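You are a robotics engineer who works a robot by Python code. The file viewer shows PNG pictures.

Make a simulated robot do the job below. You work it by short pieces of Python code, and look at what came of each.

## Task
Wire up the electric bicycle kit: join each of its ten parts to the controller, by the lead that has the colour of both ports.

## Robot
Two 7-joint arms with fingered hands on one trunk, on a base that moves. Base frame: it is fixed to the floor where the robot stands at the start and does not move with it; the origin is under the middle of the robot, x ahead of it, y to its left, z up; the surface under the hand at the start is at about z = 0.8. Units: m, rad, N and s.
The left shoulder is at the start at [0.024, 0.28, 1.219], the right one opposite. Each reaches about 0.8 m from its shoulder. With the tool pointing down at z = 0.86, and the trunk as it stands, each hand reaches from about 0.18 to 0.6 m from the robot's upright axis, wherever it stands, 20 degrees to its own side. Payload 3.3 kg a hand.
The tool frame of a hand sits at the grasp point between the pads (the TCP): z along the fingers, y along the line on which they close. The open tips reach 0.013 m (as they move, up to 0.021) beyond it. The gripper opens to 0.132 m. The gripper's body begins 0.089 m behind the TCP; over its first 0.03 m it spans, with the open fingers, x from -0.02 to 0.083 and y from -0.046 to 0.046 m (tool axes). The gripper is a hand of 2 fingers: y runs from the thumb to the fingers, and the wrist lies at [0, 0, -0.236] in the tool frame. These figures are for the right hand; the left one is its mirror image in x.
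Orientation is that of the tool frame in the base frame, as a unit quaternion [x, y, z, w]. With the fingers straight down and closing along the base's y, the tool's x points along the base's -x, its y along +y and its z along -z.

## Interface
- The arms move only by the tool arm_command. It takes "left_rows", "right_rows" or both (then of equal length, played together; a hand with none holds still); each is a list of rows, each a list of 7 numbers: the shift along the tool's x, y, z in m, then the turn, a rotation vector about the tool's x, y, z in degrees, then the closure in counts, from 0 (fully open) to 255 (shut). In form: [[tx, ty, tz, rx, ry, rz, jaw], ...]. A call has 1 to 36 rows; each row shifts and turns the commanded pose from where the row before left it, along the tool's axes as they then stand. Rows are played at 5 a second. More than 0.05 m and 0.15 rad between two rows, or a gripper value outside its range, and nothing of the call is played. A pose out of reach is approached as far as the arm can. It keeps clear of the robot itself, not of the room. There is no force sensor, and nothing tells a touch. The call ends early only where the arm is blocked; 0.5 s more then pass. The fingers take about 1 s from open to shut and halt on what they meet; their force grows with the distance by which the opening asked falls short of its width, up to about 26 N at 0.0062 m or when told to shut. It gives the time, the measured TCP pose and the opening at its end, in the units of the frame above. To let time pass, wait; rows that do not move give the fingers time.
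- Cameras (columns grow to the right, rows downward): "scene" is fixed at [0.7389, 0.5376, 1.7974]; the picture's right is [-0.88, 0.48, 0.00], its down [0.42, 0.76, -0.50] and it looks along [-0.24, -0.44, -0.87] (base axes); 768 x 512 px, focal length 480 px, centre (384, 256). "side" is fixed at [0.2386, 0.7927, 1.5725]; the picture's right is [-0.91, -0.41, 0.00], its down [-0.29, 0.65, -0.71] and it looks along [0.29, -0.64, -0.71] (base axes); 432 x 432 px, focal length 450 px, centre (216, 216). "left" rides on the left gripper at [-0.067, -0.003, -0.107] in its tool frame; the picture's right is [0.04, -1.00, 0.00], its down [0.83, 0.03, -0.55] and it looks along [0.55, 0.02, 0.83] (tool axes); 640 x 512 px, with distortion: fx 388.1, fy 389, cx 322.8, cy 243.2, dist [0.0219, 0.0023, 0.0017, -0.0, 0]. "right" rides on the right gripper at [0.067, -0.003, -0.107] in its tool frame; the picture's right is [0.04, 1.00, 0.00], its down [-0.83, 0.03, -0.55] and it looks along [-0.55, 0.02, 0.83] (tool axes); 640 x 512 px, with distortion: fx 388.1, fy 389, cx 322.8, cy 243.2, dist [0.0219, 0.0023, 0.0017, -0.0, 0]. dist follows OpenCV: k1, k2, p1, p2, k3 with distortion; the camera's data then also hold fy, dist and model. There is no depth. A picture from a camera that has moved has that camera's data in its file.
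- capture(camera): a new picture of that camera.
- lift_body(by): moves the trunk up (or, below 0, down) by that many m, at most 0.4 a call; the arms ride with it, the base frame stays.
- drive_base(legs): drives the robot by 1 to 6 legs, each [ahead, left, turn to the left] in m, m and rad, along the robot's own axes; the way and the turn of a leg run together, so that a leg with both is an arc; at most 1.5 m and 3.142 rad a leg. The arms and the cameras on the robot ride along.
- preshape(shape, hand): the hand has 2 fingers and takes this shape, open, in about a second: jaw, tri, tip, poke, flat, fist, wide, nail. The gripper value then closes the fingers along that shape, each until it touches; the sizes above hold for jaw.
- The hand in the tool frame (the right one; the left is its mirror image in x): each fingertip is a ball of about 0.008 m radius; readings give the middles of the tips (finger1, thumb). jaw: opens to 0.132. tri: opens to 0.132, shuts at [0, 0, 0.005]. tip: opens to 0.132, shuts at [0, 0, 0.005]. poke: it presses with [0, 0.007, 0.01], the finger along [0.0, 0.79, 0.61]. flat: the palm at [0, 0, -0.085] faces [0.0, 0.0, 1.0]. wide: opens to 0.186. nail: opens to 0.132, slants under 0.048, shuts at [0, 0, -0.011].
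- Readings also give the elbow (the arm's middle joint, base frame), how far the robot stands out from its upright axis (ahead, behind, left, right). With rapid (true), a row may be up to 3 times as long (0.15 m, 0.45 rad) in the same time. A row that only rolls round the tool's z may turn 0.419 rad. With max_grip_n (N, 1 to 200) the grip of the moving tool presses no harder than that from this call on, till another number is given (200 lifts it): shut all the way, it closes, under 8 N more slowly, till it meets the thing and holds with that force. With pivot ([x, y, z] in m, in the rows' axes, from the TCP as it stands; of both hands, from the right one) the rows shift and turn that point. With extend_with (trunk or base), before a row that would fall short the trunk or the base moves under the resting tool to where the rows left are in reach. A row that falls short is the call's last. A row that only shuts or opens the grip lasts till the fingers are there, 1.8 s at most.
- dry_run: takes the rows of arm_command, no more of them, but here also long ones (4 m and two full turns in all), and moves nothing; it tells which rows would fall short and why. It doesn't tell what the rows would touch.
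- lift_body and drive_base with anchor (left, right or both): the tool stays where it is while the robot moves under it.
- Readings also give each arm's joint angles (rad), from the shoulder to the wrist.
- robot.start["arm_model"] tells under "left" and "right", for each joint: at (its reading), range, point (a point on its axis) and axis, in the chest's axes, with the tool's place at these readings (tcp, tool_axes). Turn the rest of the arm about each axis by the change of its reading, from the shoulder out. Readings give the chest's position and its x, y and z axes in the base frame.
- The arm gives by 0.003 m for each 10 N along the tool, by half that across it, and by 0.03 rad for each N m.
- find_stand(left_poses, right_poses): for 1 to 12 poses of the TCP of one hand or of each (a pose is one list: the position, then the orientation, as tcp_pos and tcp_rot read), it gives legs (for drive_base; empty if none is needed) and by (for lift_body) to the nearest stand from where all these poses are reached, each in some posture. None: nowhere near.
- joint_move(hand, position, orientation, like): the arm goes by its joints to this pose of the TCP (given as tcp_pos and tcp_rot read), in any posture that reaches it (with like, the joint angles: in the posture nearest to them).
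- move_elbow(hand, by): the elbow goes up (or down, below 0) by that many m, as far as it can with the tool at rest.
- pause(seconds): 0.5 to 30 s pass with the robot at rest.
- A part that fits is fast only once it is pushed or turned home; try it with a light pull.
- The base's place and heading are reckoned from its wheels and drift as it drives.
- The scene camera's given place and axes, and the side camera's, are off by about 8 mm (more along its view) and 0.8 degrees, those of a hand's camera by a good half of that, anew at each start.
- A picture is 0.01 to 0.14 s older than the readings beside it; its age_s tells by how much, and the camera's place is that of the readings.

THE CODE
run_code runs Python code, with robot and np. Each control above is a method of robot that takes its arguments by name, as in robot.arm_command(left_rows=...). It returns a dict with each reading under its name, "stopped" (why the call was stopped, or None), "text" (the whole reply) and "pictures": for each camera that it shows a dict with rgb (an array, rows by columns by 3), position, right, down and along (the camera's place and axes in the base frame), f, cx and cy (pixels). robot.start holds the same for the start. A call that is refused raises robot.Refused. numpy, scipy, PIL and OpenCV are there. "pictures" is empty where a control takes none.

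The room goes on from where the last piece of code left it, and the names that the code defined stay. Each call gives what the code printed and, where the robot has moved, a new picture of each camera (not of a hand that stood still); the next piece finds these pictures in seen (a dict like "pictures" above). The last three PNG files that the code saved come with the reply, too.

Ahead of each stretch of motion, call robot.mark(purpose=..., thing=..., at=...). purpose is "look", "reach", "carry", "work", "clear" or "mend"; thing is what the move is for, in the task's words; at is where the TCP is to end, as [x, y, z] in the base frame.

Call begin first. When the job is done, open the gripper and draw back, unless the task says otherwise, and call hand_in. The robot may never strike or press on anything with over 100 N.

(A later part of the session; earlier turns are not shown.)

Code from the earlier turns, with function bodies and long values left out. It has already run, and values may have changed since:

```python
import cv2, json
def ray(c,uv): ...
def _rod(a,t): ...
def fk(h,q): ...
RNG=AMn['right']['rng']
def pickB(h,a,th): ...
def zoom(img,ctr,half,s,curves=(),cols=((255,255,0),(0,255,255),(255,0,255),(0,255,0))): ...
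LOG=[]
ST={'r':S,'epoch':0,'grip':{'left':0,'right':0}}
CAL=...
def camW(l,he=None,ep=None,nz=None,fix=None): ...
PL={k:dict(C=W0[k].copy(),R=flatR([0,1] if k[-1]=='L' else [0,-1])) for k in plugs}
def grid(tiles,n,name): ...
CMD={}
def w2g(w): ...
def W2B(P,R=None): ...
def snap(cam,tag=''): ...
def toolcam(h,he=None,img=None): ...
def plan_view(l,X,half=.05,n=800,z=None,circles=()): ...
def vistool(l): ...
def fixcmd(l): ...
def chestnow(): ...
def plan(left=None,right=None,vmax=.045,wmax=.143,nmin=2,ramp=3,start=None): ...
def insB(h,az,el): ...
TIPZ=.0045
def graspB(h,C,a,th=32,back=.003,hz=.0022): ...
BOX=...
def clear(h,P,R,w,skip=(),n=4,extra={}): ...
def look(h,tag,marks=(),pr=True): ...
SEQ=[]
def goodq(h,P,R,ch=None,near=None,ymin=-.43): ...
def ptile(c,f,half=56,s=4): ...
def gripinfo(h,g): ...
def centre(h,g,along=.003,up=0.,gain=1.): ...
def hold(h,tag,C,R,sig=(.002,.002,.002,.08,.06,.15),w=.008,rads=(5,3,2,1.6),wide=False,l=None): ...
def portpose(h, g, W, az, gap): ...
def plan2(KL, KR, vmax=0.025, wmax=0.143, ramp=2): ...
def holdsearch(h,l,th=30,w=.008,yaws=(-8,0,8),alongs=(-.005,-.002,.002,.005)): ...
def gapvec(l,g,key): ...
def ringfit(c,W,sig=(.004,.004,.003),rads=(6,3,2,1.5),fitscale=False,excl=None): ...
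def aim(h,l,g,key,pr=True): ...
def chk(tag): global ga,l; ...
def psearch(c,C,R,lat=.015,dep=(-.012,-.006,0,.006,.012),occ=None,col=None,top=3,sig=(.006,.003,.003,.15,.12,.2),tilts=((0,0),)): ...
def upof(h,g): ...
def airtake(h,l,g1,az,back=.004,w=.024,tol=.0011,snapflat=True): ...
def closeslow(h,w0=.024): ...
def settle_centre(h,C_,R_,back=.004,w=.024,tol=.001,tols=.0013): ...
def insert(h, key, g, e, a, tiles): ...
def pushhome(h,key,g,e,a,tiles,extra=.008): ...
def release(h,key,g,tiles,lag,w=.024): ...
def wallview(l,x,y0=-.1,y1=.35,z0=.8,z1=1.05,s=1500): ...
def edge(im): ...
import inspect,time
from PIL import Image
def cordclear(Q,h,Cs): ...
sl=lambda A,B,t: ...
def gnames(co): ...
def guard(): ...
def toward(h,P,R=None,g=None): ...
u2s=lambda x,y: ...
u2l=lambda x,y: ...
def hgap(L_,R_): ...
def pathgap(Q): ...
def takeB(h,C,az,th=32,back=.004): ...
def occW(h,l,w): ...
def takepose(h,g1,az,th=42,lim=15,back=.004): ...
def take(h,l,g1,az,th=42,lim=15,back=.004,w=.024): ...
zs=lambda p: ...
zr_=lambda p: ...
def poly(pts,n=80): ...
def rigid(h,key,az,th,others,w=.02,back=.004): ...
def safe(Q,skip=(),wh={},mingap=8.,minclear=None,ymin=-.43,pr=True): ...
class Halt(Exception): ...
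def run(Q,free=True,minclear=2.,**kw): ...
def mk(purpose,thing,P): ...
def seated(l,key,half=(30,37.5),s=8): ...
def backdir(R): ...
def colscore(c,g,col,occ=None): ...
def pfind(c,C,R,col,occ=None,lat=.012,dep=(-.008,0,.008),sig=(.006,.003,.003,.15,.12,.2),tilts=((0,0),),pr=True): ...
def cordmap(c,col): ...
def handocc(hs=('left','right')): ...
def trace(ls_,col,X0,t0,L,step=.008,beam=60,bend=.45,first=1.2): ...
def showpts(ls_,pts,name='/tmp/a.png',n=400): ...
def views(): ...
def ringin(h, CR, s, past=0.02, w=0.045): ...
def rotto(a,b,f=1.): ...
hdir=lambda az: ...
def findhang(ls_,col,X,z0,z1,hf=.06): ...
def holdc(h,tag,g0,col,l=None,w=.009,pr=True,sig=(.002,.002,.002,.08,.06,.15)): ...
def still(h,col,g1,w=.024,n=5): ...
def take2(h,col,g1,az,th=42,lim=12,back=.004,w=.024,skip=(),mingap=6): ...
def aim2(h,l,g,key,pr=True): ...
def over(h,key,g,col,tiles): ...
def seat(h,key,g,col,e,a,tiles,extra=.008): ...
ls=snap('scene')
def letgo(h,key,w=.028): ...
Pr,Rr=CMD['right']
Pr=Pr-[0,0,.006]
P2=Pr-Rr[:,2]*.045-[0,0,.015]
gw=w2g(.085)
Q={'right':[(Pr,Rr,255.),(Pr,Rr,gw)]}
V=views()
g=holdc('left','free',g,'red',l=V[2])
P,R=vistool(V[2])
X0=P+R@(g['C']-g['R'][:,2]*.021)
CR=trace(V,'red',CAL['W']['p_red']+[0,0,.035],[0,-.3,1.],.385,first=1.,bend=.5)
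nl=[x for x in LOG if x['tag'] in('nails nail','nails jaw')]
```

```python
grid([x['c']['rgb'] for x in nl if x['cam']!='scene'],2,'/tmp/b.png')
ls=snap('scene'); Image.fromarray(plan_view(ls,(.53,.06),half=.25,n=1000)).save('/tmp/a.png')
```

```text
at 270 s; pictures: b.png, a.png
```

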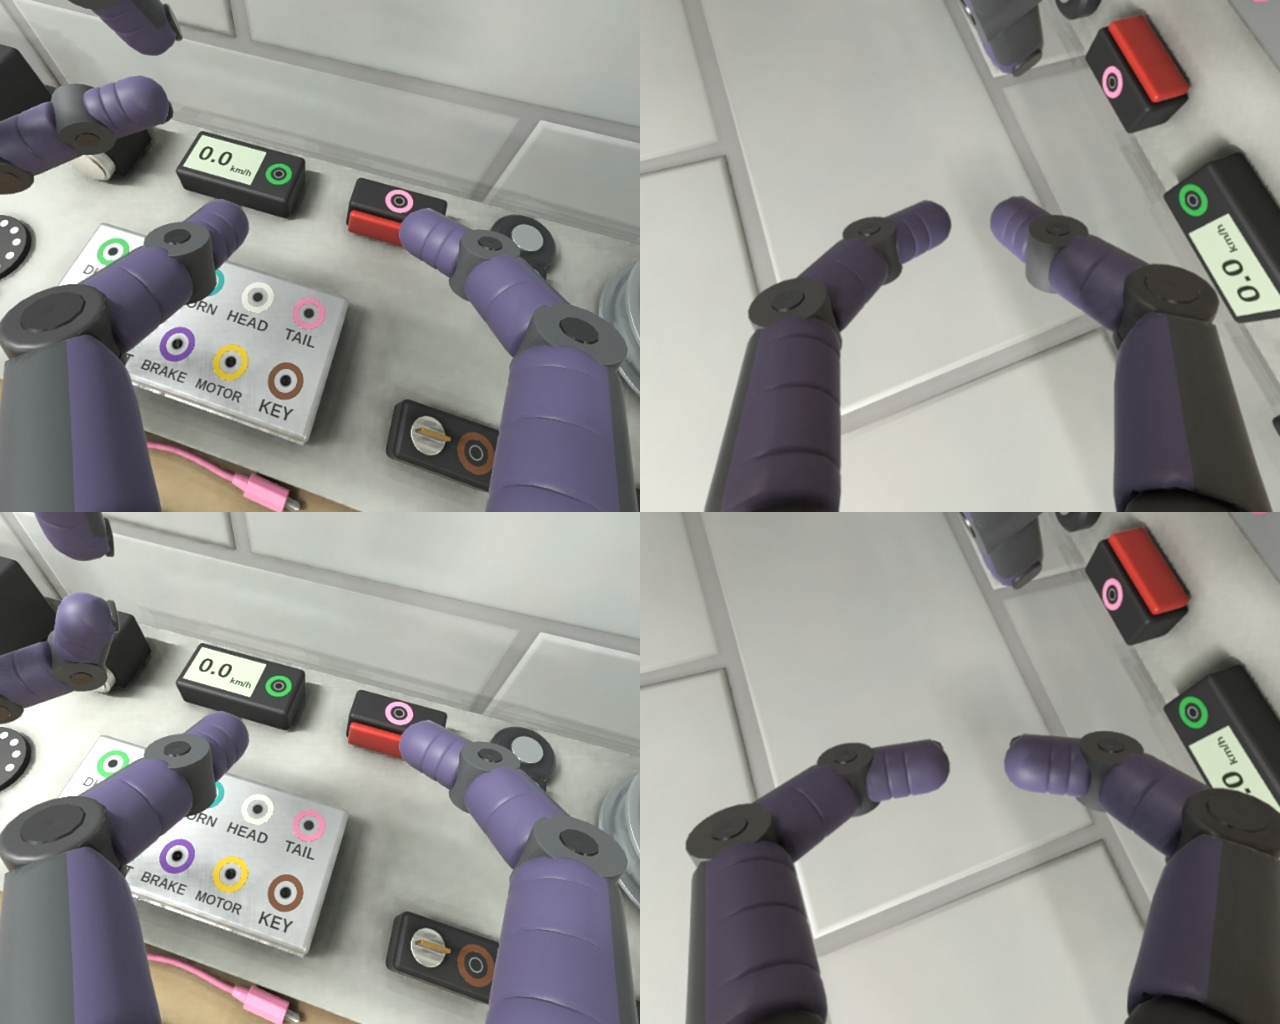

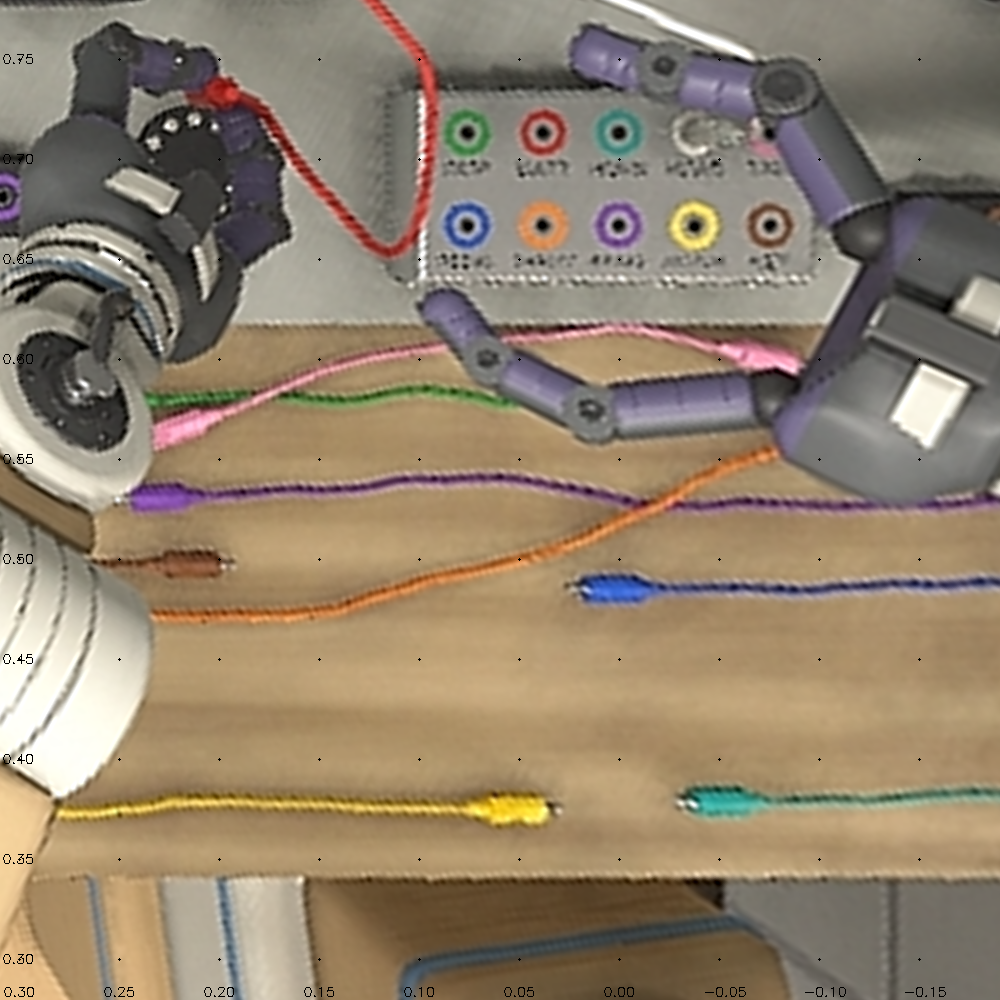

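```python
tc=toolcam('left')
def onx(c,uv,x):
    o,v=ray(c,uv); return o+v*(x-o[0])/v[0]
for nm_,uv in(('jaw fk',(229,230)),('jaw tk',(418,231)),('jaw fm',(148,299)),('jaw tm',(543,285)),('nail fk',(206,244)),('nail tk',(464,232)),('nail fm',(89,315)),('nail tm',(603,297))):
    print(nm_,[np.round(onx(tc,uv,x)*1e3,1) for x in(-.009,-.0105)])
for nm_,uv in(('nail f tip',(298,231)),('nail t tip',(372,227)),('f ball',(284,254)),('t ball',(390,251))): print(nm_,np.round(onx(tc,uv,0)*1e3,1))
im=[x for x in nl if x['tag']=='nails nail' and x['cam']=='left'][0]['c']['rgb']; i2=[x for x in nl if x['tag']=='nails nail' and x['cam']=='right'][0]['c']['rgb']
grid([zoom(im,(335,255),(170,70),4),cv2.resize(zoom(i2,(85,85),(85,85),3.3),(1360,560))*0+0],1,'/tmp/a.png'); Image.fromarray(np.hstack([zoom(im,(335,255),(150,70),4),zoom(i2,(85,95),(70,70),4)])).save('/tmp/a.png')
print({k:np.round(v['R'][:,2],2).tolist() for k,v in PL.items() if k[:3] not in('red','whi')})
```

```text
jaw fk [array([ -9. ,  30. , -11.3]), array([-10.5,  29.3, -13.7])]
jaw tk [array([ -9. , -25.1, -15.4]), array([-10.5, -24.5, -17.7])]
jaw fm [array([ -9. ,  43.2, -40.6]), array([-10.5,  42.1, -42.3])]
jaw tm [array([ -9. , -48.6, -40. ]), array([-10.5, -47.4, -41.7])]
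nail fk [array([ -9. ,  35.1, -18.3]), array([-10.5,  34.2, -20.6])]
nail tk [array([ -9. , -37.7, -16.7]), array([-10.5, -36.7, -19. ])]
nail fm [array([ -9. ,  54.7, -45.3]), array([-10.5,  53.3, -46.9])]
nail tm [array([ -9. , -59.3, -44.4]), array([-10.5, -57.9, -46. ])]
nail f tip [ 0.  10.8  1.1]
nail t tip [  0.  -14.1   2. ]
f ball [  0.   14.5 -11.9]
t ball [  0.  -18.1 -12.2]
{'teal_R': [0.0, -1.0, 0.0], 'teal_L': [0.0, 1.0, 0.0], 'yellow_R': [0.0, -1.0, 0.0], 'yellow_L': [0.0, 1.0, 0.0], 'blue_R': [0.0, -1.0, 0.0], 'blue_L': [0.0, 1.0, 0.0], 'purple_R': [0.0, -1.0, 0.0], 'purple_L': [0.0, 1.0, 0.0], 'orange_R': [0.29, -0.96, 0.0], 'orange_L': [0.0, 1.0, 0.0], 'green_R': [0.0, -1.0, 0.0], 'green_L': [0.0, 1.0, 0.0], 'pink_R': [-0.33, -0.94, 0.0], 'pink_L': [-0.33, 0.94, 0.0], 'brown_R': [0.0, -1.0, 0.0], 'brown_L': [0.0, 1.0, 0.0]}
at 270 s; pictures: a.png
```

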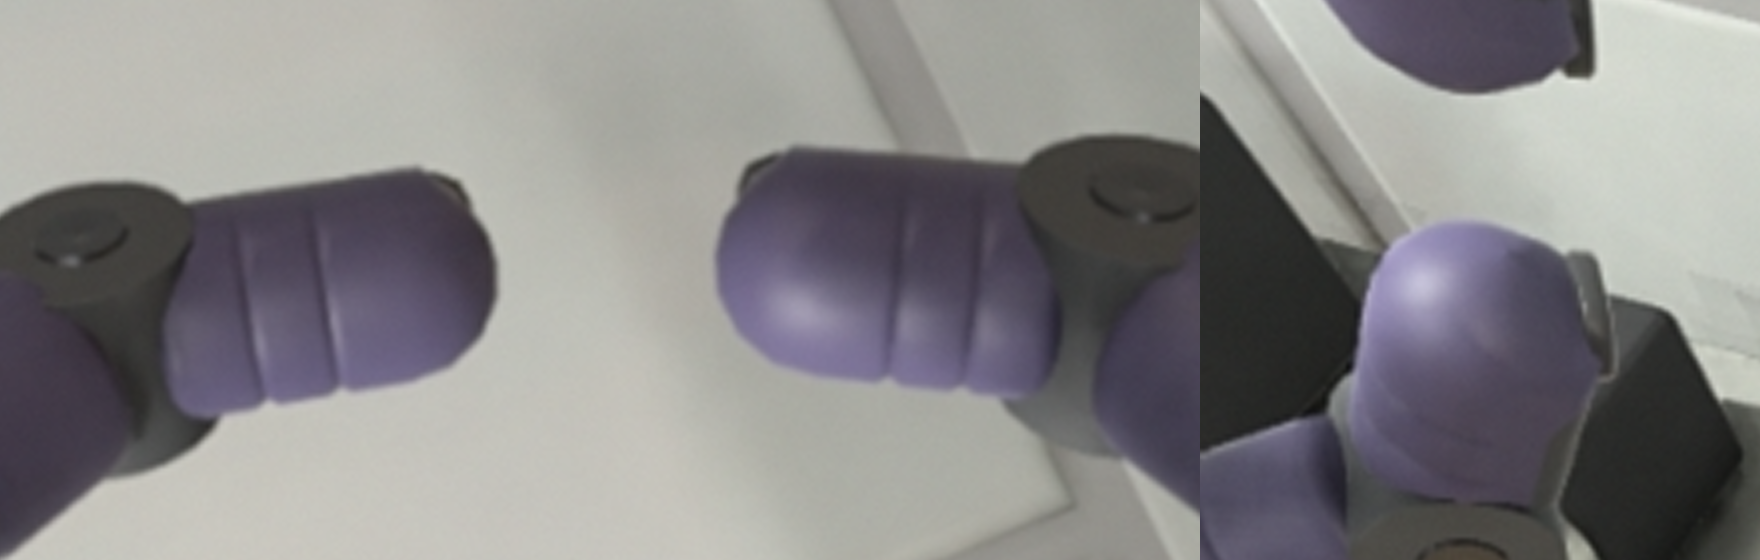

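```python
fixcmd(V[2]); Pp,Rp=W2B(*portpose('left',g,CAL['W']['c_red'],-48,.005)); P,R=CMD['left']; Pr,Rr=CMD['right']; Rw=insB('right',50,40); Pw=np.array([.66,-.04,1.09])
KL=[(np.array([.675,.265,.975]),sl(R,Rp,.25),255.),(np.array([.635,.195,.94]),sl(R,Rp,.6),255.),(np.array([.655,.115,.912]),Rp,255.),(Pp+[-.008,.006,.007],Rp,255.),(Pp,Rp,255.)]
KR=[(Pr+(Pw-Pr)*t+[0,0,.02*np.sin(np.pi*t)],sl(Rr,Rw,t),w2g(.085-.04*t)) for t in(.3,.65,.92,1,1)]
mk('carry','red lead',Pp-[0,0,.0145]); r=run(plan2(KL,KR,vmax=.026),wh={'left':.012}); SEQ.clear(); tiles=[]
g,e,a,l=over('left','c_red',g,'red',tiles); grid(tiles,1,'/tmp/a.png')
```

```text
left vis-cmd mm [0.4 0.2 0. ] mrad [-1.8  1.2  1.3]
left n15 margin 0.55(q4) end [1.29, 0.35, -1.6, 1.45, -0.58, -0.25, -0.1] elbow y 0.39..0.52 z>1.14 clear ((22.1, 'ctrl', 'tnail'), 14)
right n15 margin 0.26(q4) end [1.9, 0.75, -1.63, 2.25, -0.92, -0.34, 0.74] elbow y -0.42..-0.21 z>1.29 clear ((133.0, 'wall', 'tnail'), 0)
arm gap 0.139 hand gap ((67.8, 'palm', 'fnail'), 0)
left meas-cmd mm [-0.2 -1.   0.3] mrad [9.6 3.  1.9] w 0.0163 q [1.38, 0.35, -1.75, 1.48, -0.5, -0.23, -0.0]
right meas-cmd mm [ 1.3  0.8 -0.1] mrad [ 4.3 -3.2  1.4] w 0.0444 q [2.06, 0.73, -1.84, 2.27, -0.76, -0.34, 0.76]
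over      up -0.4 side 0.0 along 4.2 theta 46.2 yaw -1.2 roll 0.4 (70/112) col 0.58 w 0.0163
tip-port mm [-0.7  0.8  5.8] tilt deg [-0.5  1.2] ring 115 [ 0.1 -0.2 -0.2]
at 274 s; pictures: scene, right, left, side, a.png
```

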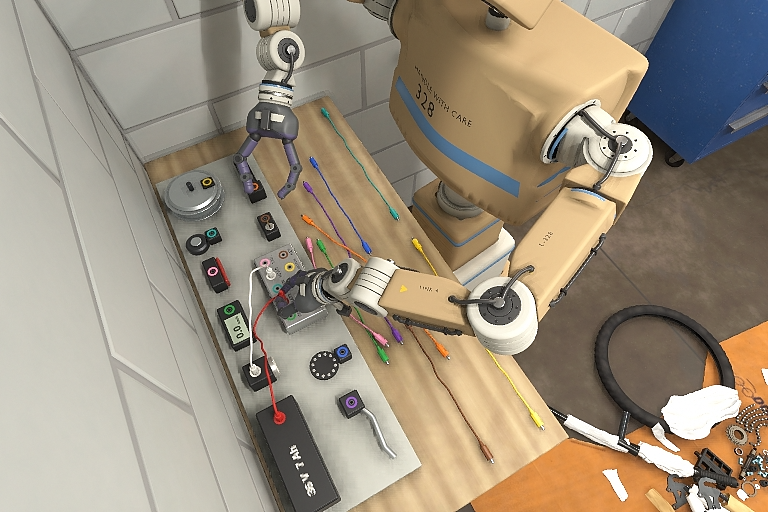

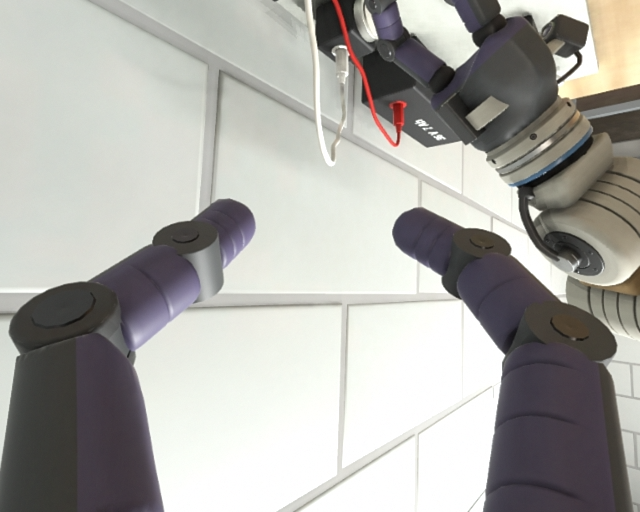

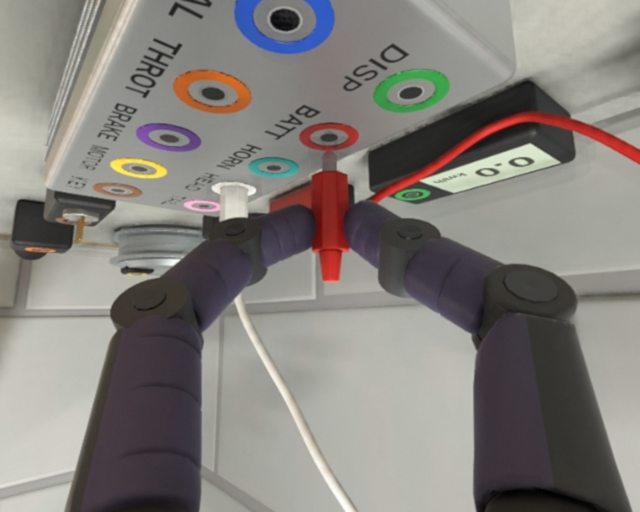

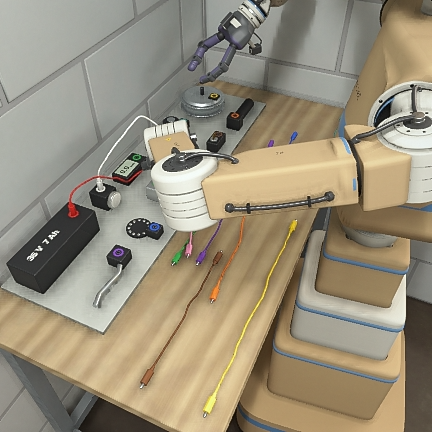

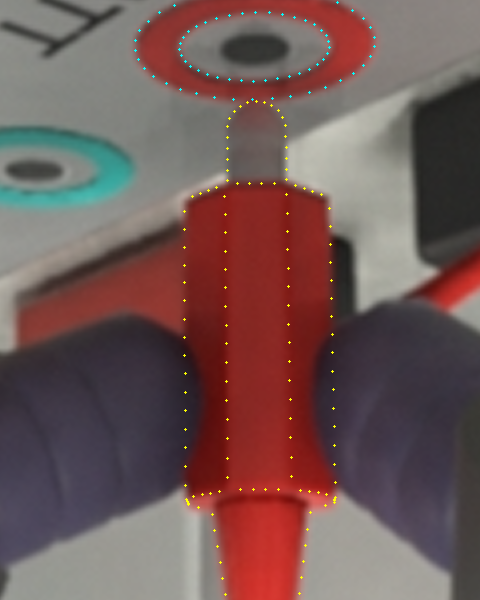

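```python
mk('work','red lead',Pp-[0,0,.0145]); g,e,a,ok=seat('left','c_red',g,'red',e,a,tiles); print(ok); grid(tiles,4,'/tmp/a.png')
```

```text
left meas-cmd mm [ 0.7 -0.1  1.5] mrad [ 2.   1.1 -0.5] w 0.0163 q [1.36, 0.34, -1.76, 1.46, -0.48, -0.22, -0.03]
entering  up -0.9 side 0.2 along 4.2 theta 46.6 yaw -0.7 roll -0.1 (63/113) col 0.67 w 0.0163
tip-port mm [ 0.5 -0.5 -1.7] tilt deg [-1.1  1.1] ring 91 [ 0.1 -0.2 -0.1]
left meas-cmd mm [ 0.7 -0.7  8.1] mrad [-3.4 -6.3 -1.4] w 0.0165 q [1.34, 0.33, -1.76, 1.43, -0.45, -0.22, -0.05]
home      up -2.3 side 0.1 along 3.1 theta 46.8 yaw -0.7 roll 1.2 (62/93) col 0.93 w 0.0165
tip-port mm [  2.1  -2.3 -10.5] tilt deg [-0.8  1. ] ring 21 [-0.3  0.3  0.1]
lag [-0.  -0.6  6.6]
left meas-cmd mm [-0.  -1.  -2.4] mrad [ 6.2  4.1 -1.4] w 0.016 q [1.34, 0.33, -1.76, 1.44, -0.47, -0.22, -0.04]
pull [-0.7 -0.9 -3.9]
pulled    up -0.6 side 0.1 along 3.3 theta 47.9 yaw -1.3 roll -2.3 (54/99) col 0.93 w 0.016
tip-port mm [  1.2  -1.3 -10. ] tilt deg [-1.6  2.7] ring 44 [-1.1  1.2  0.5]
True
at 277 s; pictures: scene, left, side, a.png
```

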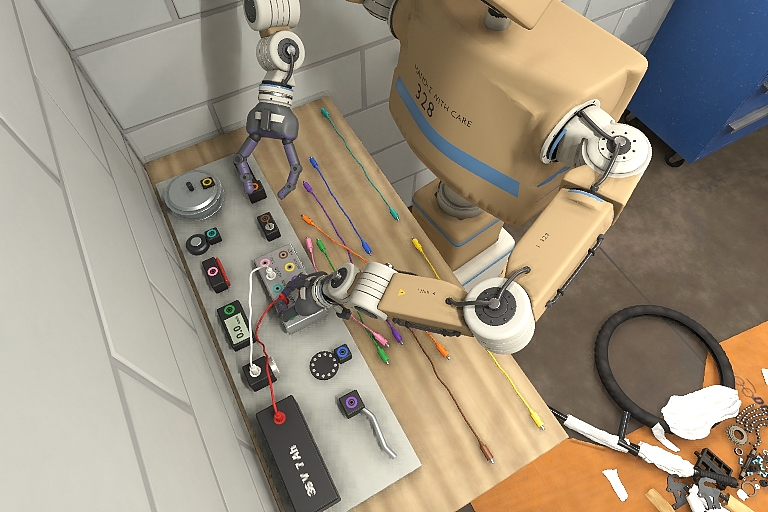

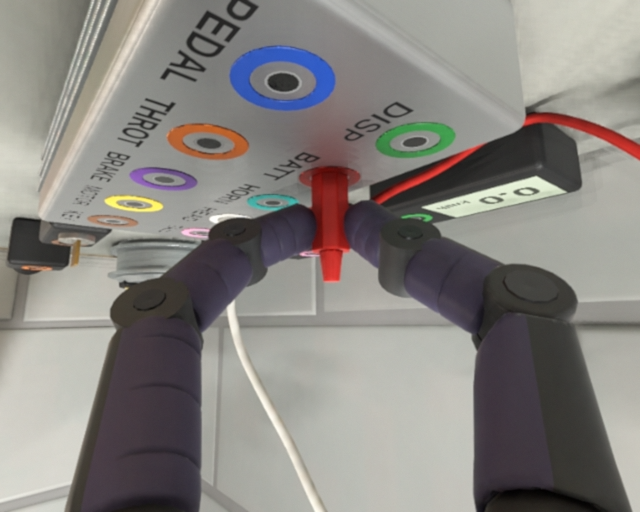

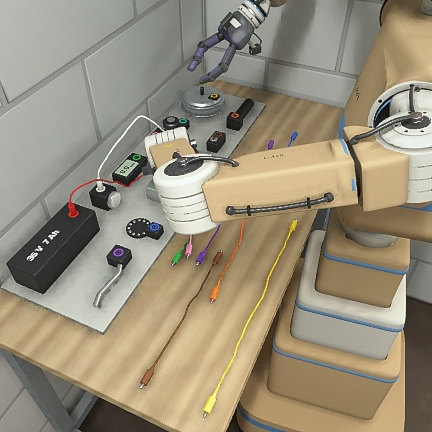

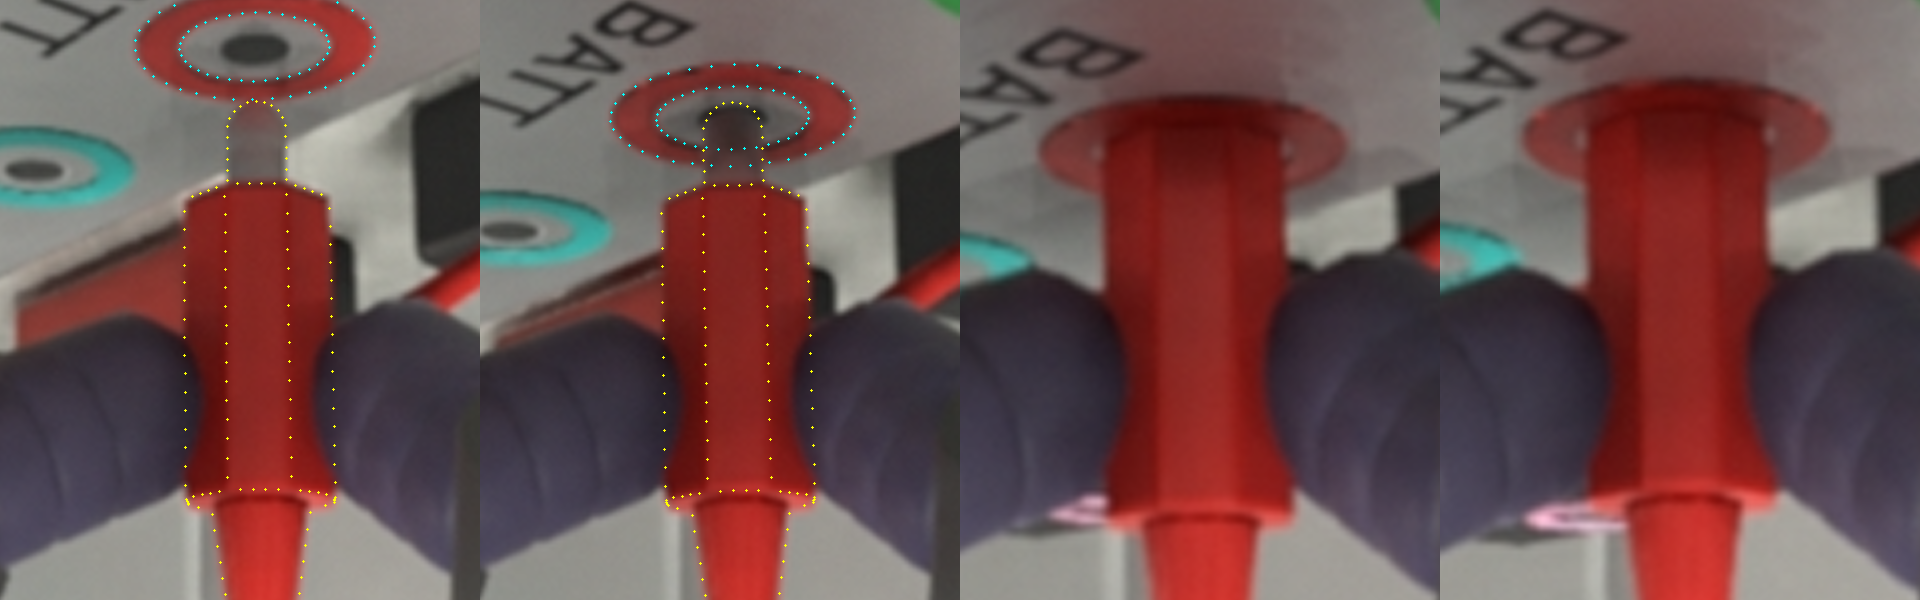

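```python
sel=[x for x in LOG if x['cam']=='left' and ((80.5<x['r']['t']<95 and x['tag'] in('shut','up','up+1s','hang','hang+1s','h')) or (105.5<x['r']['t']<120 and x['tag'] in('shut','raised','back','ringed')) or (39.5<x['r']['t']<45 and x['tag'] in('closed','lifted','held 2s')) or (12.9<x['r']['t']<15 and x['tag'] in('closed pink_R','lifted pink_R','lifted 2')))]
T=[]
for x in sel:
    t=zoom(x['c']['rgb'],(330,215),(45,75),2.5); cv2.putText(t,'%s %.0f'%(x['tag'],x['r']['t']),(2,14),0,.5,(0,255,255),1); cv2.putText(t,str([round(v*1e3,1) for p in x['r']['left_fingertips'] for v in p[1:]]),(2,368),0,.42,(0,255,255),1); T.append(t)
grid(T,7,'/tmp/a.png')
```

```text
at 277 s; pictures: a.png
```

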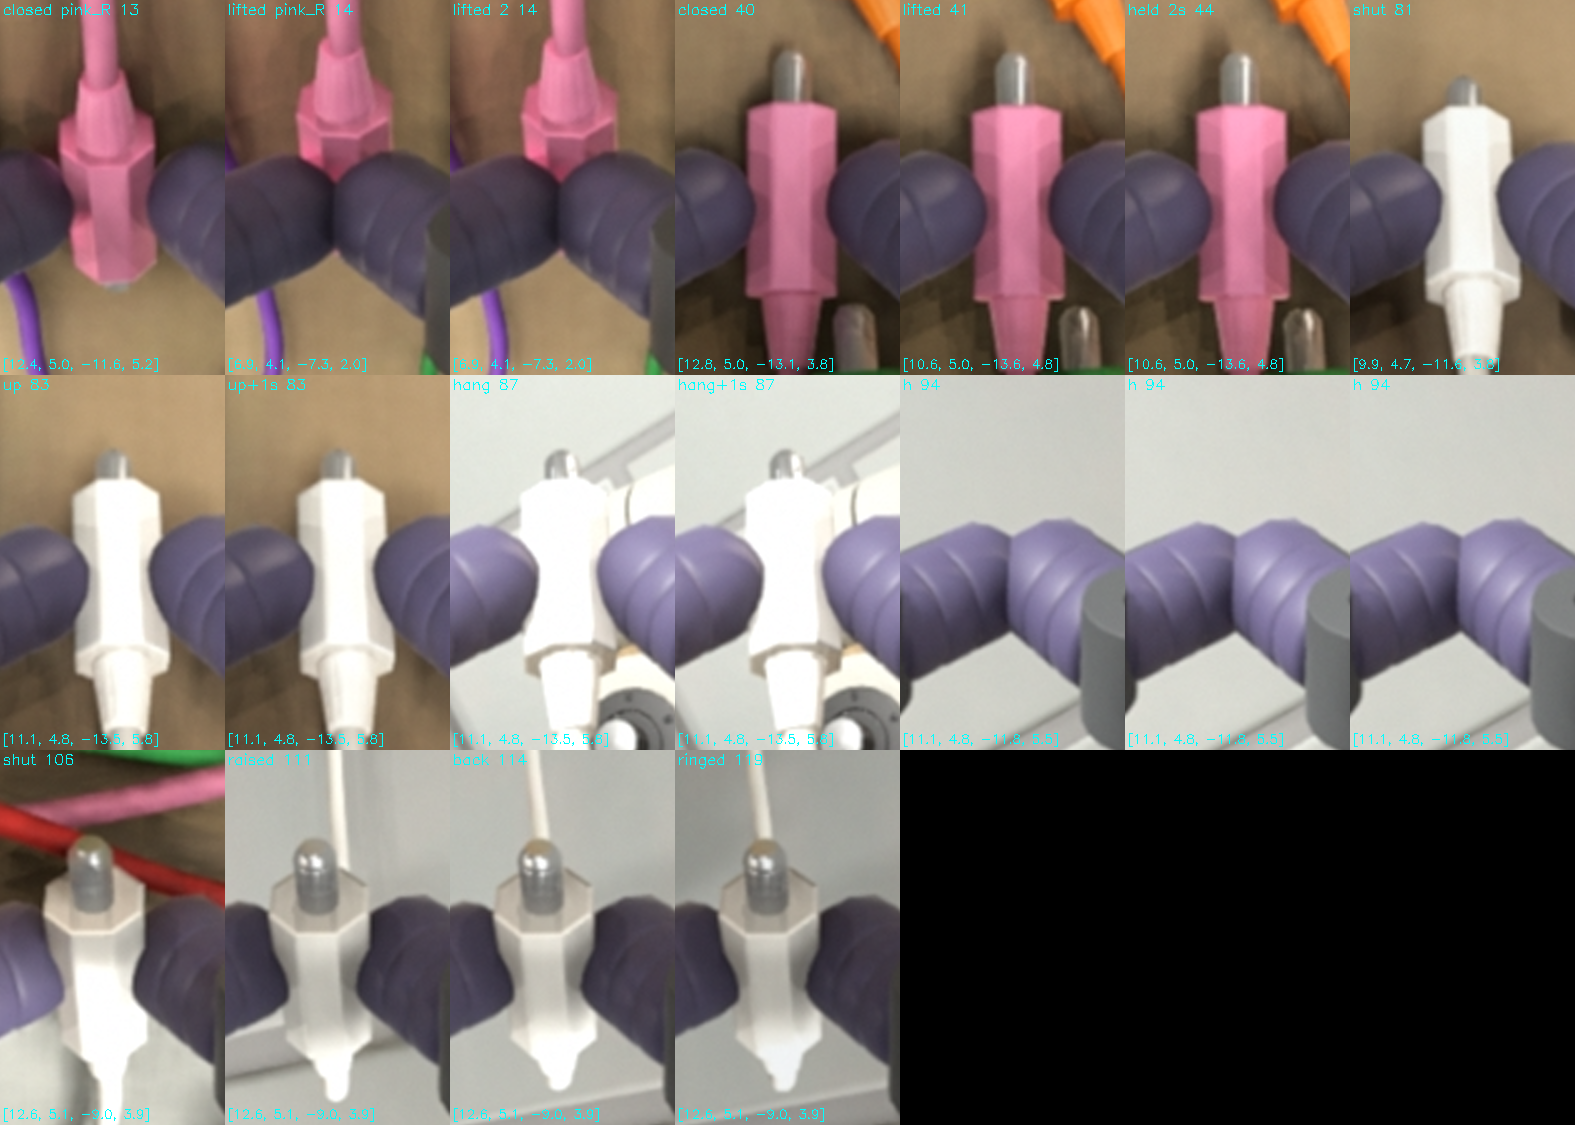

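```python
def qinfo(h,P,R,near=None):
    q=goodq(h,*W2B(P,R),near=near); 
    if q is None: return None
    p,T,pts,ax=fk(h,q); cp,cR=chestnow(); return np.round(q,1).tolist(),round(float(np.minimum(q-RNG[:,0],RNG[:,1]-q).min()),2),np.round(cp+cR@pts[3],2).tolist()
qL=np.array(ST['r']['left_joint angles'])
for k in('green_L','pink_L','purple_L','orange_L','blue_L','brown_L','yellow_L','teal_L'):
    for th in(35,45,55):
        P,R=graspB('left',PL[k]['C'],PL[k]['R'][:,2],th,.003,.003); print(k,th,qinfo('left',P,R),clear('left',P,R,.018,skip=(k,),n=2))
```

```text
green_L 35 None [(1.0, 'table', 'fnail'), (1.9, 'pink_L.pin', 'fdist')]
green_L 45 None [(0.1, 'table', 'fnail'), (2.8, 'pink_L.pin', 'fdist')]
green_L 55 None [(-0.5, 'table', 'fnail'), (3.7, 'pink_L.pin', 'fdist')]
pink_L 35 None [(-0.2, 'green_L.rel', 'tnail'), (0.7, 'table', 'fnail')]
pink_L 45 ([0.9, -0.4, -0.6, 0.3, -0.8, -2.0, -1.5], 0.01, [0.44, 0.19, 1.08]) [(-0.2, 'table', 'fnail'), (0.7, 'green_L.rel', 'tnail')]
pink_L 55 None [(-0.8, 'table', 'fnail'), (1.8, 'green_L.rel', 'tnail')]
purple_L 35 None [(-4.8, 'brown_R', 'fknuck'), (-0.9, 'pink_L', 'tdist')]
purple_L 45 None [(-2.4, 'brown_R', 'fknuck'), (-0.7, 'pink_L', 'tdist')]
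purple_L 55 ([1.5, -0.4, -2.3, 1.3, -1.4, 0.1, -0.1], 0.03, [0.47, 0.2, 1.19]) [(-0.6, 'pink_L', 'tball'), (-0.5, 'table', 'fnail')]
orange_L 35 None [(1.0, 'table', 'fnail'), (25.9, 'purple_L.pin', 'tmid')]
orange_L 45 None [(0.1, 'table', 'fnail'), (32.5, 'purple_L.pin', 'tmid')]
orange_L 55 None [(-0.5, 'table', 'fnail'), (39.4, 'purple_L.pin', 'tmid')]
blue_L 35 None [(1.0, 'table', 'fnail'), (39.4, 'green_R', 'tmid')]
blue_L 45 None [(0.1, 'table', 'fnail'), (43.8, 'green_R', 'tmid')]
blue_L 55 None [(-0.5, 'table', 'fnail'), (48.7, 'green_R', 'tmid')]
brown_L 35 ([0.4, 0.7, -0.9, 1.7, -0.2, -2.0, -2.4], 0.03, [0.28, 0.46, 1.01]) [(1.0, 'table', 'fnail'), (68.2, 'plate', 'tmid')]
brown_L 45 ([0.3, 0.7, -0.6, 1.8, -0.2, -1.9, -2.6], 0.09, [0.25, 0.45, 1.0]) [(0.1, 'table', 'fnail'), (70.5, 'plate', 'tmid')]
brown_L 55 ([1.6, 0.6, -2.3, 1.7, -1.3, -0.4, -0.5], 0.13, [0.43, 0.46, 1.21]) [(-0.5, 'table', 'fnail'), (73.1, 'plate', 'tmid')]
yellow_L 35 None [(1.0, 'table', 'fnail'), (71.4, 'brown_L.rel', 'tmid')]
yellow_L 45 ([-0.1, 1.0, -0.7, 2.2, 0.1, -1.9, -2.6], 0.07, [0.17, 0.51, 1.04]) [(0.1, 'table', 'fnail'), (72.6, 'brown_L.rel', 'tmid')]
yellow_L 55 ([-0.3, 0.3, 0.3, 2.2, -0.9, -1.9, -2.7], 0.13, [0.13, 0.36, 0.95]) [(-0.5, 'table', 'fnail'), (73.9, 'brown_L', 'tmid')]
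teal_L 35 None [(1.0, 'table', 'fnail'), (74.5, 'yellow_R.pin', 'fnail')]
teal_L 45 None [(0.1, 'table', 'fnail'), (75.1, 'yellow_R.pin', 'fnail')]
teal_L 55 None [(-0.5, 'table', 'fnail'), (76.0, 'yellow_R.pin', 'fnail')]
at 277 s; pictures: none, as the robot has not moved
```

```python
ZP=BOX['plate'][4]; XE=BOX['plate'][0]
def proppose(h,y,yaw,th,tilt=11.,inset=.004,back=.004,dz=0.):
    # plug lying on the plate's edge; grip point 'inset' inside the edge; pin turned 'yaw' toward +x
    s=-1 if h=='left' else 1; a=np.array([np.sin(np.radians(yaw)),s*np.cos(np.radians(yaw)),0]); Gp=np.array([XE+inset,y,ZP+.00625+dz]); R=pickB(h,a,th)
    for sg in(1,-1):
        R2=_rod(a,sg*np.radians(tilt))@R; yv=R2[:,1]*np.sign(R2[0,1])
        if yv[2]>=0: break
    return Gp-R2[:,2]*TIPZ,R2,Gp+a*back,a
for y in(-.18,-.195,-.21):
    for yaw in(20,30,40):
        for th in(32,42):
            P,R,C,a=proppose('left',y,yaw,th,inset=.0035-.00005*yaw); print(y,yaw,th,clear('left',P,R,.017,skip=('green_R',),n=3),(qinfo('left',P,R) or [0,None])[:2])
P,R=graspB('left',PL['green_R']['C'],[0,-1,0],30,.0035,.0014); print(clear('left',P,R,.018,skip=('green_R',)),qinfo('left',P,R))
ls=snap('scene'); Image.fromarray(plan_view(ls,(.60,-.14),half=.13,n=700)).save('/tmp/a.png')
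```

```text
-0.18 20 32 [(-0.8, 'keyblk', 'fknuck'), (1.3, 'plate', 'fball'), (4.5, 'table', 'tnail')] ([0.7, -0.2, -1.3, 1.0, -0.3, -0.3, 2.0], 0.21)
-0.18 20 42 [(-1.2, 'keyblk', 'fknuck'), (0.7, 'plate', 'fnail'), (4.0, 'table', 'tnail')] ([0.8, -0.3, -1.2, 1.0, -0.5, -0.5, 2.0], 0.13)
-0.18 30 32 [(1.3, 'plate', 'fball'), (3.6, 'keyblk', 'fknuck'), (4.5, 'table', 'tnail')] ([0.6, -0.2, -1.3, 1.1, -0.1, -0.5, 2.0], 0.2)
-0.18 30 42 [(0.7, 'plate', 'fnail'), (2.8, 'keyblk', 'fknuck'), (4.0, 'table', 'tnail')] ([0.7, -0.3, -1.3, 1.1, -0.2, -0.7, 2.0], 0.11)
-0.18 40 32 [(1.3, 'plate', 'fball'), (4.5, 'table', 'tnail'), (8.6, 'keyblk', 'fknuck')] ([0.6, -0.2, -1.4, 1.1, 0.1, -0.6, 2.0], 0.15)
-0.18 40 42 [(0.7, 'plate', 'fnail'), (4.0, 'table', 'tnail'), (7.5, 'keyblk', 'fknuck')] ([0.6, -0.3, -1.3, 1.1, -0.0, -0.8, 2.0], 0.07)
-0.195 20 32 [(-0.8, 'keyblk', 'fknuck'), (1.3, 'plate', 'fball'), (4.5, 'table', 'tnail')] ([0.7, -0.3, -1.3, 0.9, -0.3, -0.3, 2.0], 0.15)
-0.195 20 42 [(-1.2, 'keyblk', 'fknuck'), (0.7, 'plate', 'fnail'), (4.0, 'table', 'tnail')] ([0.7, -0.3, -1.2, 0.9, -0.4, -0.5, 2.0], 0.06)
-0.195 30 32 [(1.3, 'plate', 'fball'), (3.6, 'keyblk', 'fknuck'), (4.5, 'table', 'tnail')] ([0.6, -0.3, -1.3, 1.0, -0.1, -0.4, 2.0], 0.14)
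-0.195 30 42 [(0.7, 'plate', 'fnail'), (2.8, 'keyblk', 'fknuck'), (4.0, 'table', 'tnail')] ([0.7, -0.4, -1.2, 1.0, -0.2, -0.7, 2.0], 0.05)
-0.195 40 32 [(1.3, 'plate', 'fball'), (4.5, 'table', 'tnail'), (8.6, 'keyblk', 'fknuck')] ([0.6, -0.3, -1.5, 1.0, 0.1, -0.6, 2.1], 0.1)
-0.195 40 42 [(0.7, 'plate', 'fnail'), (4.0, 'table', 'tnail'), (7.5, 'keyblk', 'fknuck')] ([0.6, -0.4, -1.3, 1.0, 0.0, -0.8, 2.0], 0.01)
-0.21 20 32 [(-0.3, 'keyblk', 'flink'), (1.3, 'plate', 'fball'), (4.5, 'table', 'tnail')] ([0.7, -0.3, -1.3, 0.8, -0.3, -0.2, 2.0], 0.08)
-0.21 20 42 [(-0.1, 'keyblk', 'flink'), (0.7, 'plate', 'fnail'), (4.0, 'table', 'tnail')] ([0.8, -0.4, -1.3, 0.8, -0.4, -0.4, 2.0], 0.0)
-0.21 30 32 [(1.3, 'plate', 'fball'), (4.5, 'table', 'tnail'), (5.1, 'keyblk', 'fknuck')] ([0.6, -0.3, -1.3, 0.9, -0.1, -0.4, 1.9], 0.07)
-0.21 30 42 [(0.7, 'plate', 'fnail'), (4.0, 'table', 'tnail'), (5.3, 'keyblk', 'flink')] ([0.8, -0.4, -1.4, 0.9, -0.2, -0.6, 2.2], 0.0)
-0.21 40 32 [(1.3, 'plate', 'fball'), (4.5, 'table', 'tnail'), (9.3, 'keyblk', 'fknuck')] ([0.6, -0.4, -1.5, 0.9, 0.1, -0.5, 2.1], 0.03)
-0.21 40 42 [(0.7, 'plate', 'fnail'), (4.0, 'table', 'tnail'), (8.9, 'keyblk', 'fknuck')] [0, None]
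[(-0.3, 'table', 'fball'), (-0.1, 'plate', 'fknuck'), (2.1, 'pink_R.rel', 'fnail'), (3.7, 'pink_R', 'fnail')] ([0.9, 0.1, -1.3, 1.0, -0.7, 0.3, 2.1], 0.55, [0.42, 0.33, 1.04])
at 277 s; pictures: a.png
```

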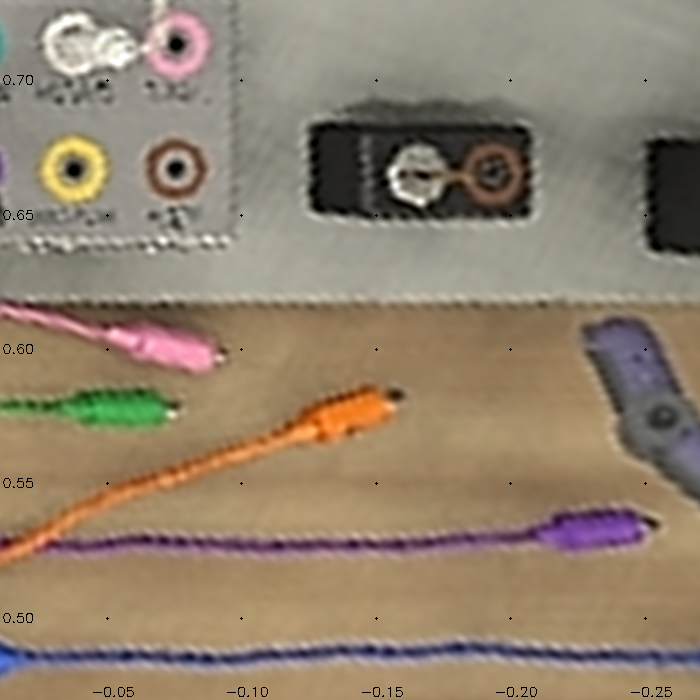

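```python
mk('clear','red lead',CMD['left'][0]+backdir(CMD['left'][1])*.04); letgo('left','c_red',w=.027)
Pg,Rg=graspB('left',PL['green_R']['C'],[0,-1,0],32,.0035,.0014); Pg,Rg=W2B(Pg,Rg); Phv=Pg-Rg[:,2]*.022+[0,0,.016]
P,R=CMD['left']; b=backdir(R); P1=P+b*.045+[0,0,.022]; q1=goodq('left',Phv,Rg); q0=np.array(ST['r']['left_joint angles'])
def rollpath(h,P0_,R0_,P1_,R1_,sgn,ts,lift=0.,ease_=lambda t:t):
    # swing of the tool axis plus a roll about it in the chosen sense
    Sw=rotto(R0_[:,2],R1_[:,2]); D=(Sw@R0_).T@R1_; ph=np.arctan2(D[1,0],D[0,0]); ph=ph if ph*sgn>0 or abs(ph)<1e-3 else ph+sgn*2*np.pi
    return [(P0_+(P1_-P0_)*ease_(t)+[0,0,lift*np.sin(np.pi*t)],rotto(R0_[:,2],R1_[:,2],t)@R0_@_rod(np.array([0,0,1.]),ph*t)) for t in ts],ph
for sg in(1,-1):
    K,ph=rollpath('left',P1,R,Phv+[0,.01,.012],Rg,sg,(.2,.4,.6,.8,1.),lift=.03); KL=[(P+b*.025+[0,0,.007],R,w2g(.027)),(P1,R,w2g(.025))]+[(p,r_,w2g(.02)) for p,r_ in K]+[(Phv,Rg,w2g(.018))]
    Q=plan(left=KL,vmax=.03); print(sg,round(ph,2),safe(Q,minclear=2))
    if safe(Q,minclear=2,pr=False): break
mk('reach','green lead',Pg); r=run(Q,pr=False)
l=look('left','hover'); c=camW(l); g1=pfind(c,PL['green_R']['C'],PL['green_R']['R'],'green',occ=occW('left',l,.018),lat=.005,dep=(0,),sig=(.0004,.003,.003,.1,.01,.05)); grid([ptile(c,g1,60,4)],1,'/tmp/a.png')
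```

```text
left meas-cmd mm [ 0.8 -0.1  1. ] mrad [4.  1.1 0.9] w 0.0272 q [1.34, 0.33, -1.76, 1.44, -0.47, -0.22, -0.04]
left n31 margin 0.00(q3) end [1.48, -0.0, -2.57, 1.27, 0.57, 0.32, -3.0] elbow y 0.30..0.43 z>1.15 clear ((7.1, 'ctrl', 'tnail'), 0)
arm gap 0.164 hand gap ((100.9, 'cam', 'fnail'), 24)
UNSAFE ['left reach', 'left joint limit']
1 3.62 False
left n31 margin 0.00(q3) end [1.48, -0.0, -2.57, 1.27, 0.57, 0.32, -3.0] elbow y 0.30..0.43 z>1.15 clear ((7.1, 'ctrl', 'tnail'), 0)
arm gap 0.164 hand gap ((100.9, 'cam', 'fnail'), 24)
UNSAFE ['left reach', 'left joint limit']
left n25 margin 0.54(q5) end [0.88, 0.21, -1.19, 1.19, -0.89, 0.17, 2.07] elbow y 0.34..0.43 z>1.05 clear ((7.1, 'c_red', 'fball'), 0)
arm gap 0.180 hand gap ((114.8, 'cam', 'fnail'), 21)
-1 -2.66 True
left meas-cmd mm [-0.3 -1.1  0.1] mrad [-2.3  3.7 -2.1] w 0.0173 q [0.91, 0.24, -1.24, 1.26, -0.86, 0.17, 2.14]
left marks ['c_brown'] [] err 0.01 nz [-0.3 -0.8  0.3 -0.5 -0.  -0.4]
green C [ 0.5791 -0.0521  0.8068] axis [-0.01 -1.   -0.01] 88/144 col 1.00
at 284 s; pictures: scene, left, side, a.png
```

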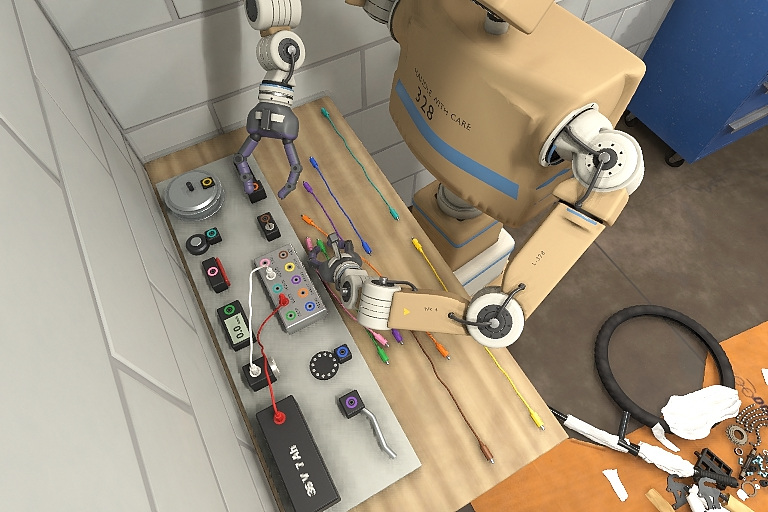

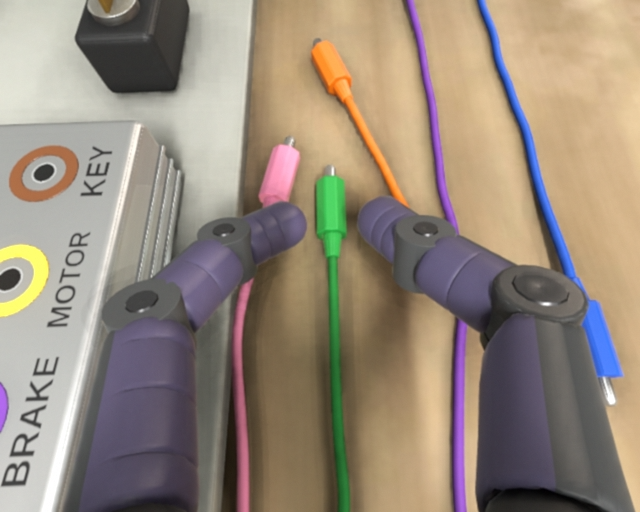

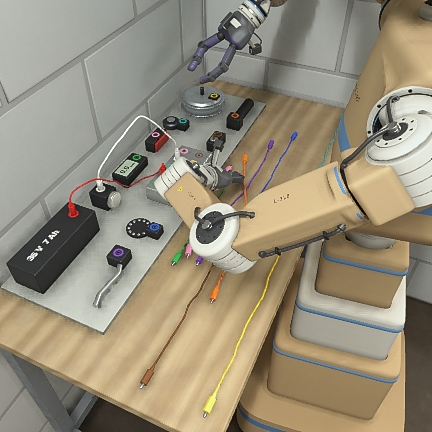

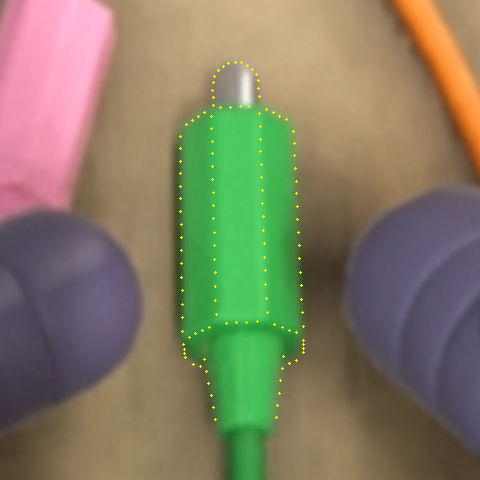

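```python
fixcmd(l); Pg,Rg=W2B(*graspB('left',g1['C'],g1['R'][:,2],32,.0035,.0008)); g17=w2g(.0175)
Pq,Rq,Cq,aq=proppose('left',-.18,30,32,tilt=0,inset=.0028,dz=.0025); Pq,Rq=W2B(Pq,Rq)
KC=[(Pg+[0,-.004,.012],Rg,255.),(Pg+[.001,-.05,.021],sl(Rg,Rq,.1),255.),(Pq+[-.018,.018,.012],sl(Rg,Rq,.7),255.),(Pq+[0,0,.006],Rq,255.),(Pq,Rq,255.)]
Q1=plan(left=[(Pg+[0,.003,.008],Rg,g17),(Pg,Rg,g17)],vmax=.012,ramp=1); Q2=plan(left=KC,vmax=.022,ramp=1,start={'left':(Pg,Rg)}); Q2['left']=[(p,r_,255.) for p,r_,_ in Q2['left']]
print(safe({'left':Q1['left']+Q2['left']},skip=('green_R','table','plate'),wh={'left':.012},minclear=1))
r=run(Q1,free=False,minclear=-1.5,skip=('green_R',),pr=False); SEQ.clear()
g0=dict(C=Rg.T@(W2B(g1['C'])-Pg),R=Rg.T@g1['R']); g=holdc('left','at',g0,'green',w=.0175); grid(SEQ,3,'/tmp/a.png')
```

```text
left vis-cmd mm [ 0.4  0.7 -0.1] mrad [-0.5 -1.5 -1.9]
left n12 margin 0.21(q2) end [0.68, -0.19, -1.25, 1.07, -0.3, -0.38, 2.18] elbow y 0.22..0.34 z>1.00 clear ((2.2, 'keyblk', 'fknuck'), 11)
arm gap 0.127 hand gap ((115.0, 'wrist', 'fknuck'), 9)
True
left meas-cmd mm [-0.6 -0.9  2.2] mrad [-4.2  1.8  3.1] w 0.0171 q [0.89, 0.16, -1.28, 1.12, -0.81, 0.2, 2.07]
at        up -5.1 side 0.1 along 5.2 theta 32.9 yaw -0.2 roll -1.1 (81/129) col 1.00 w 0.0171
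at 285 s; pictures: scene, left, side, a.png
```

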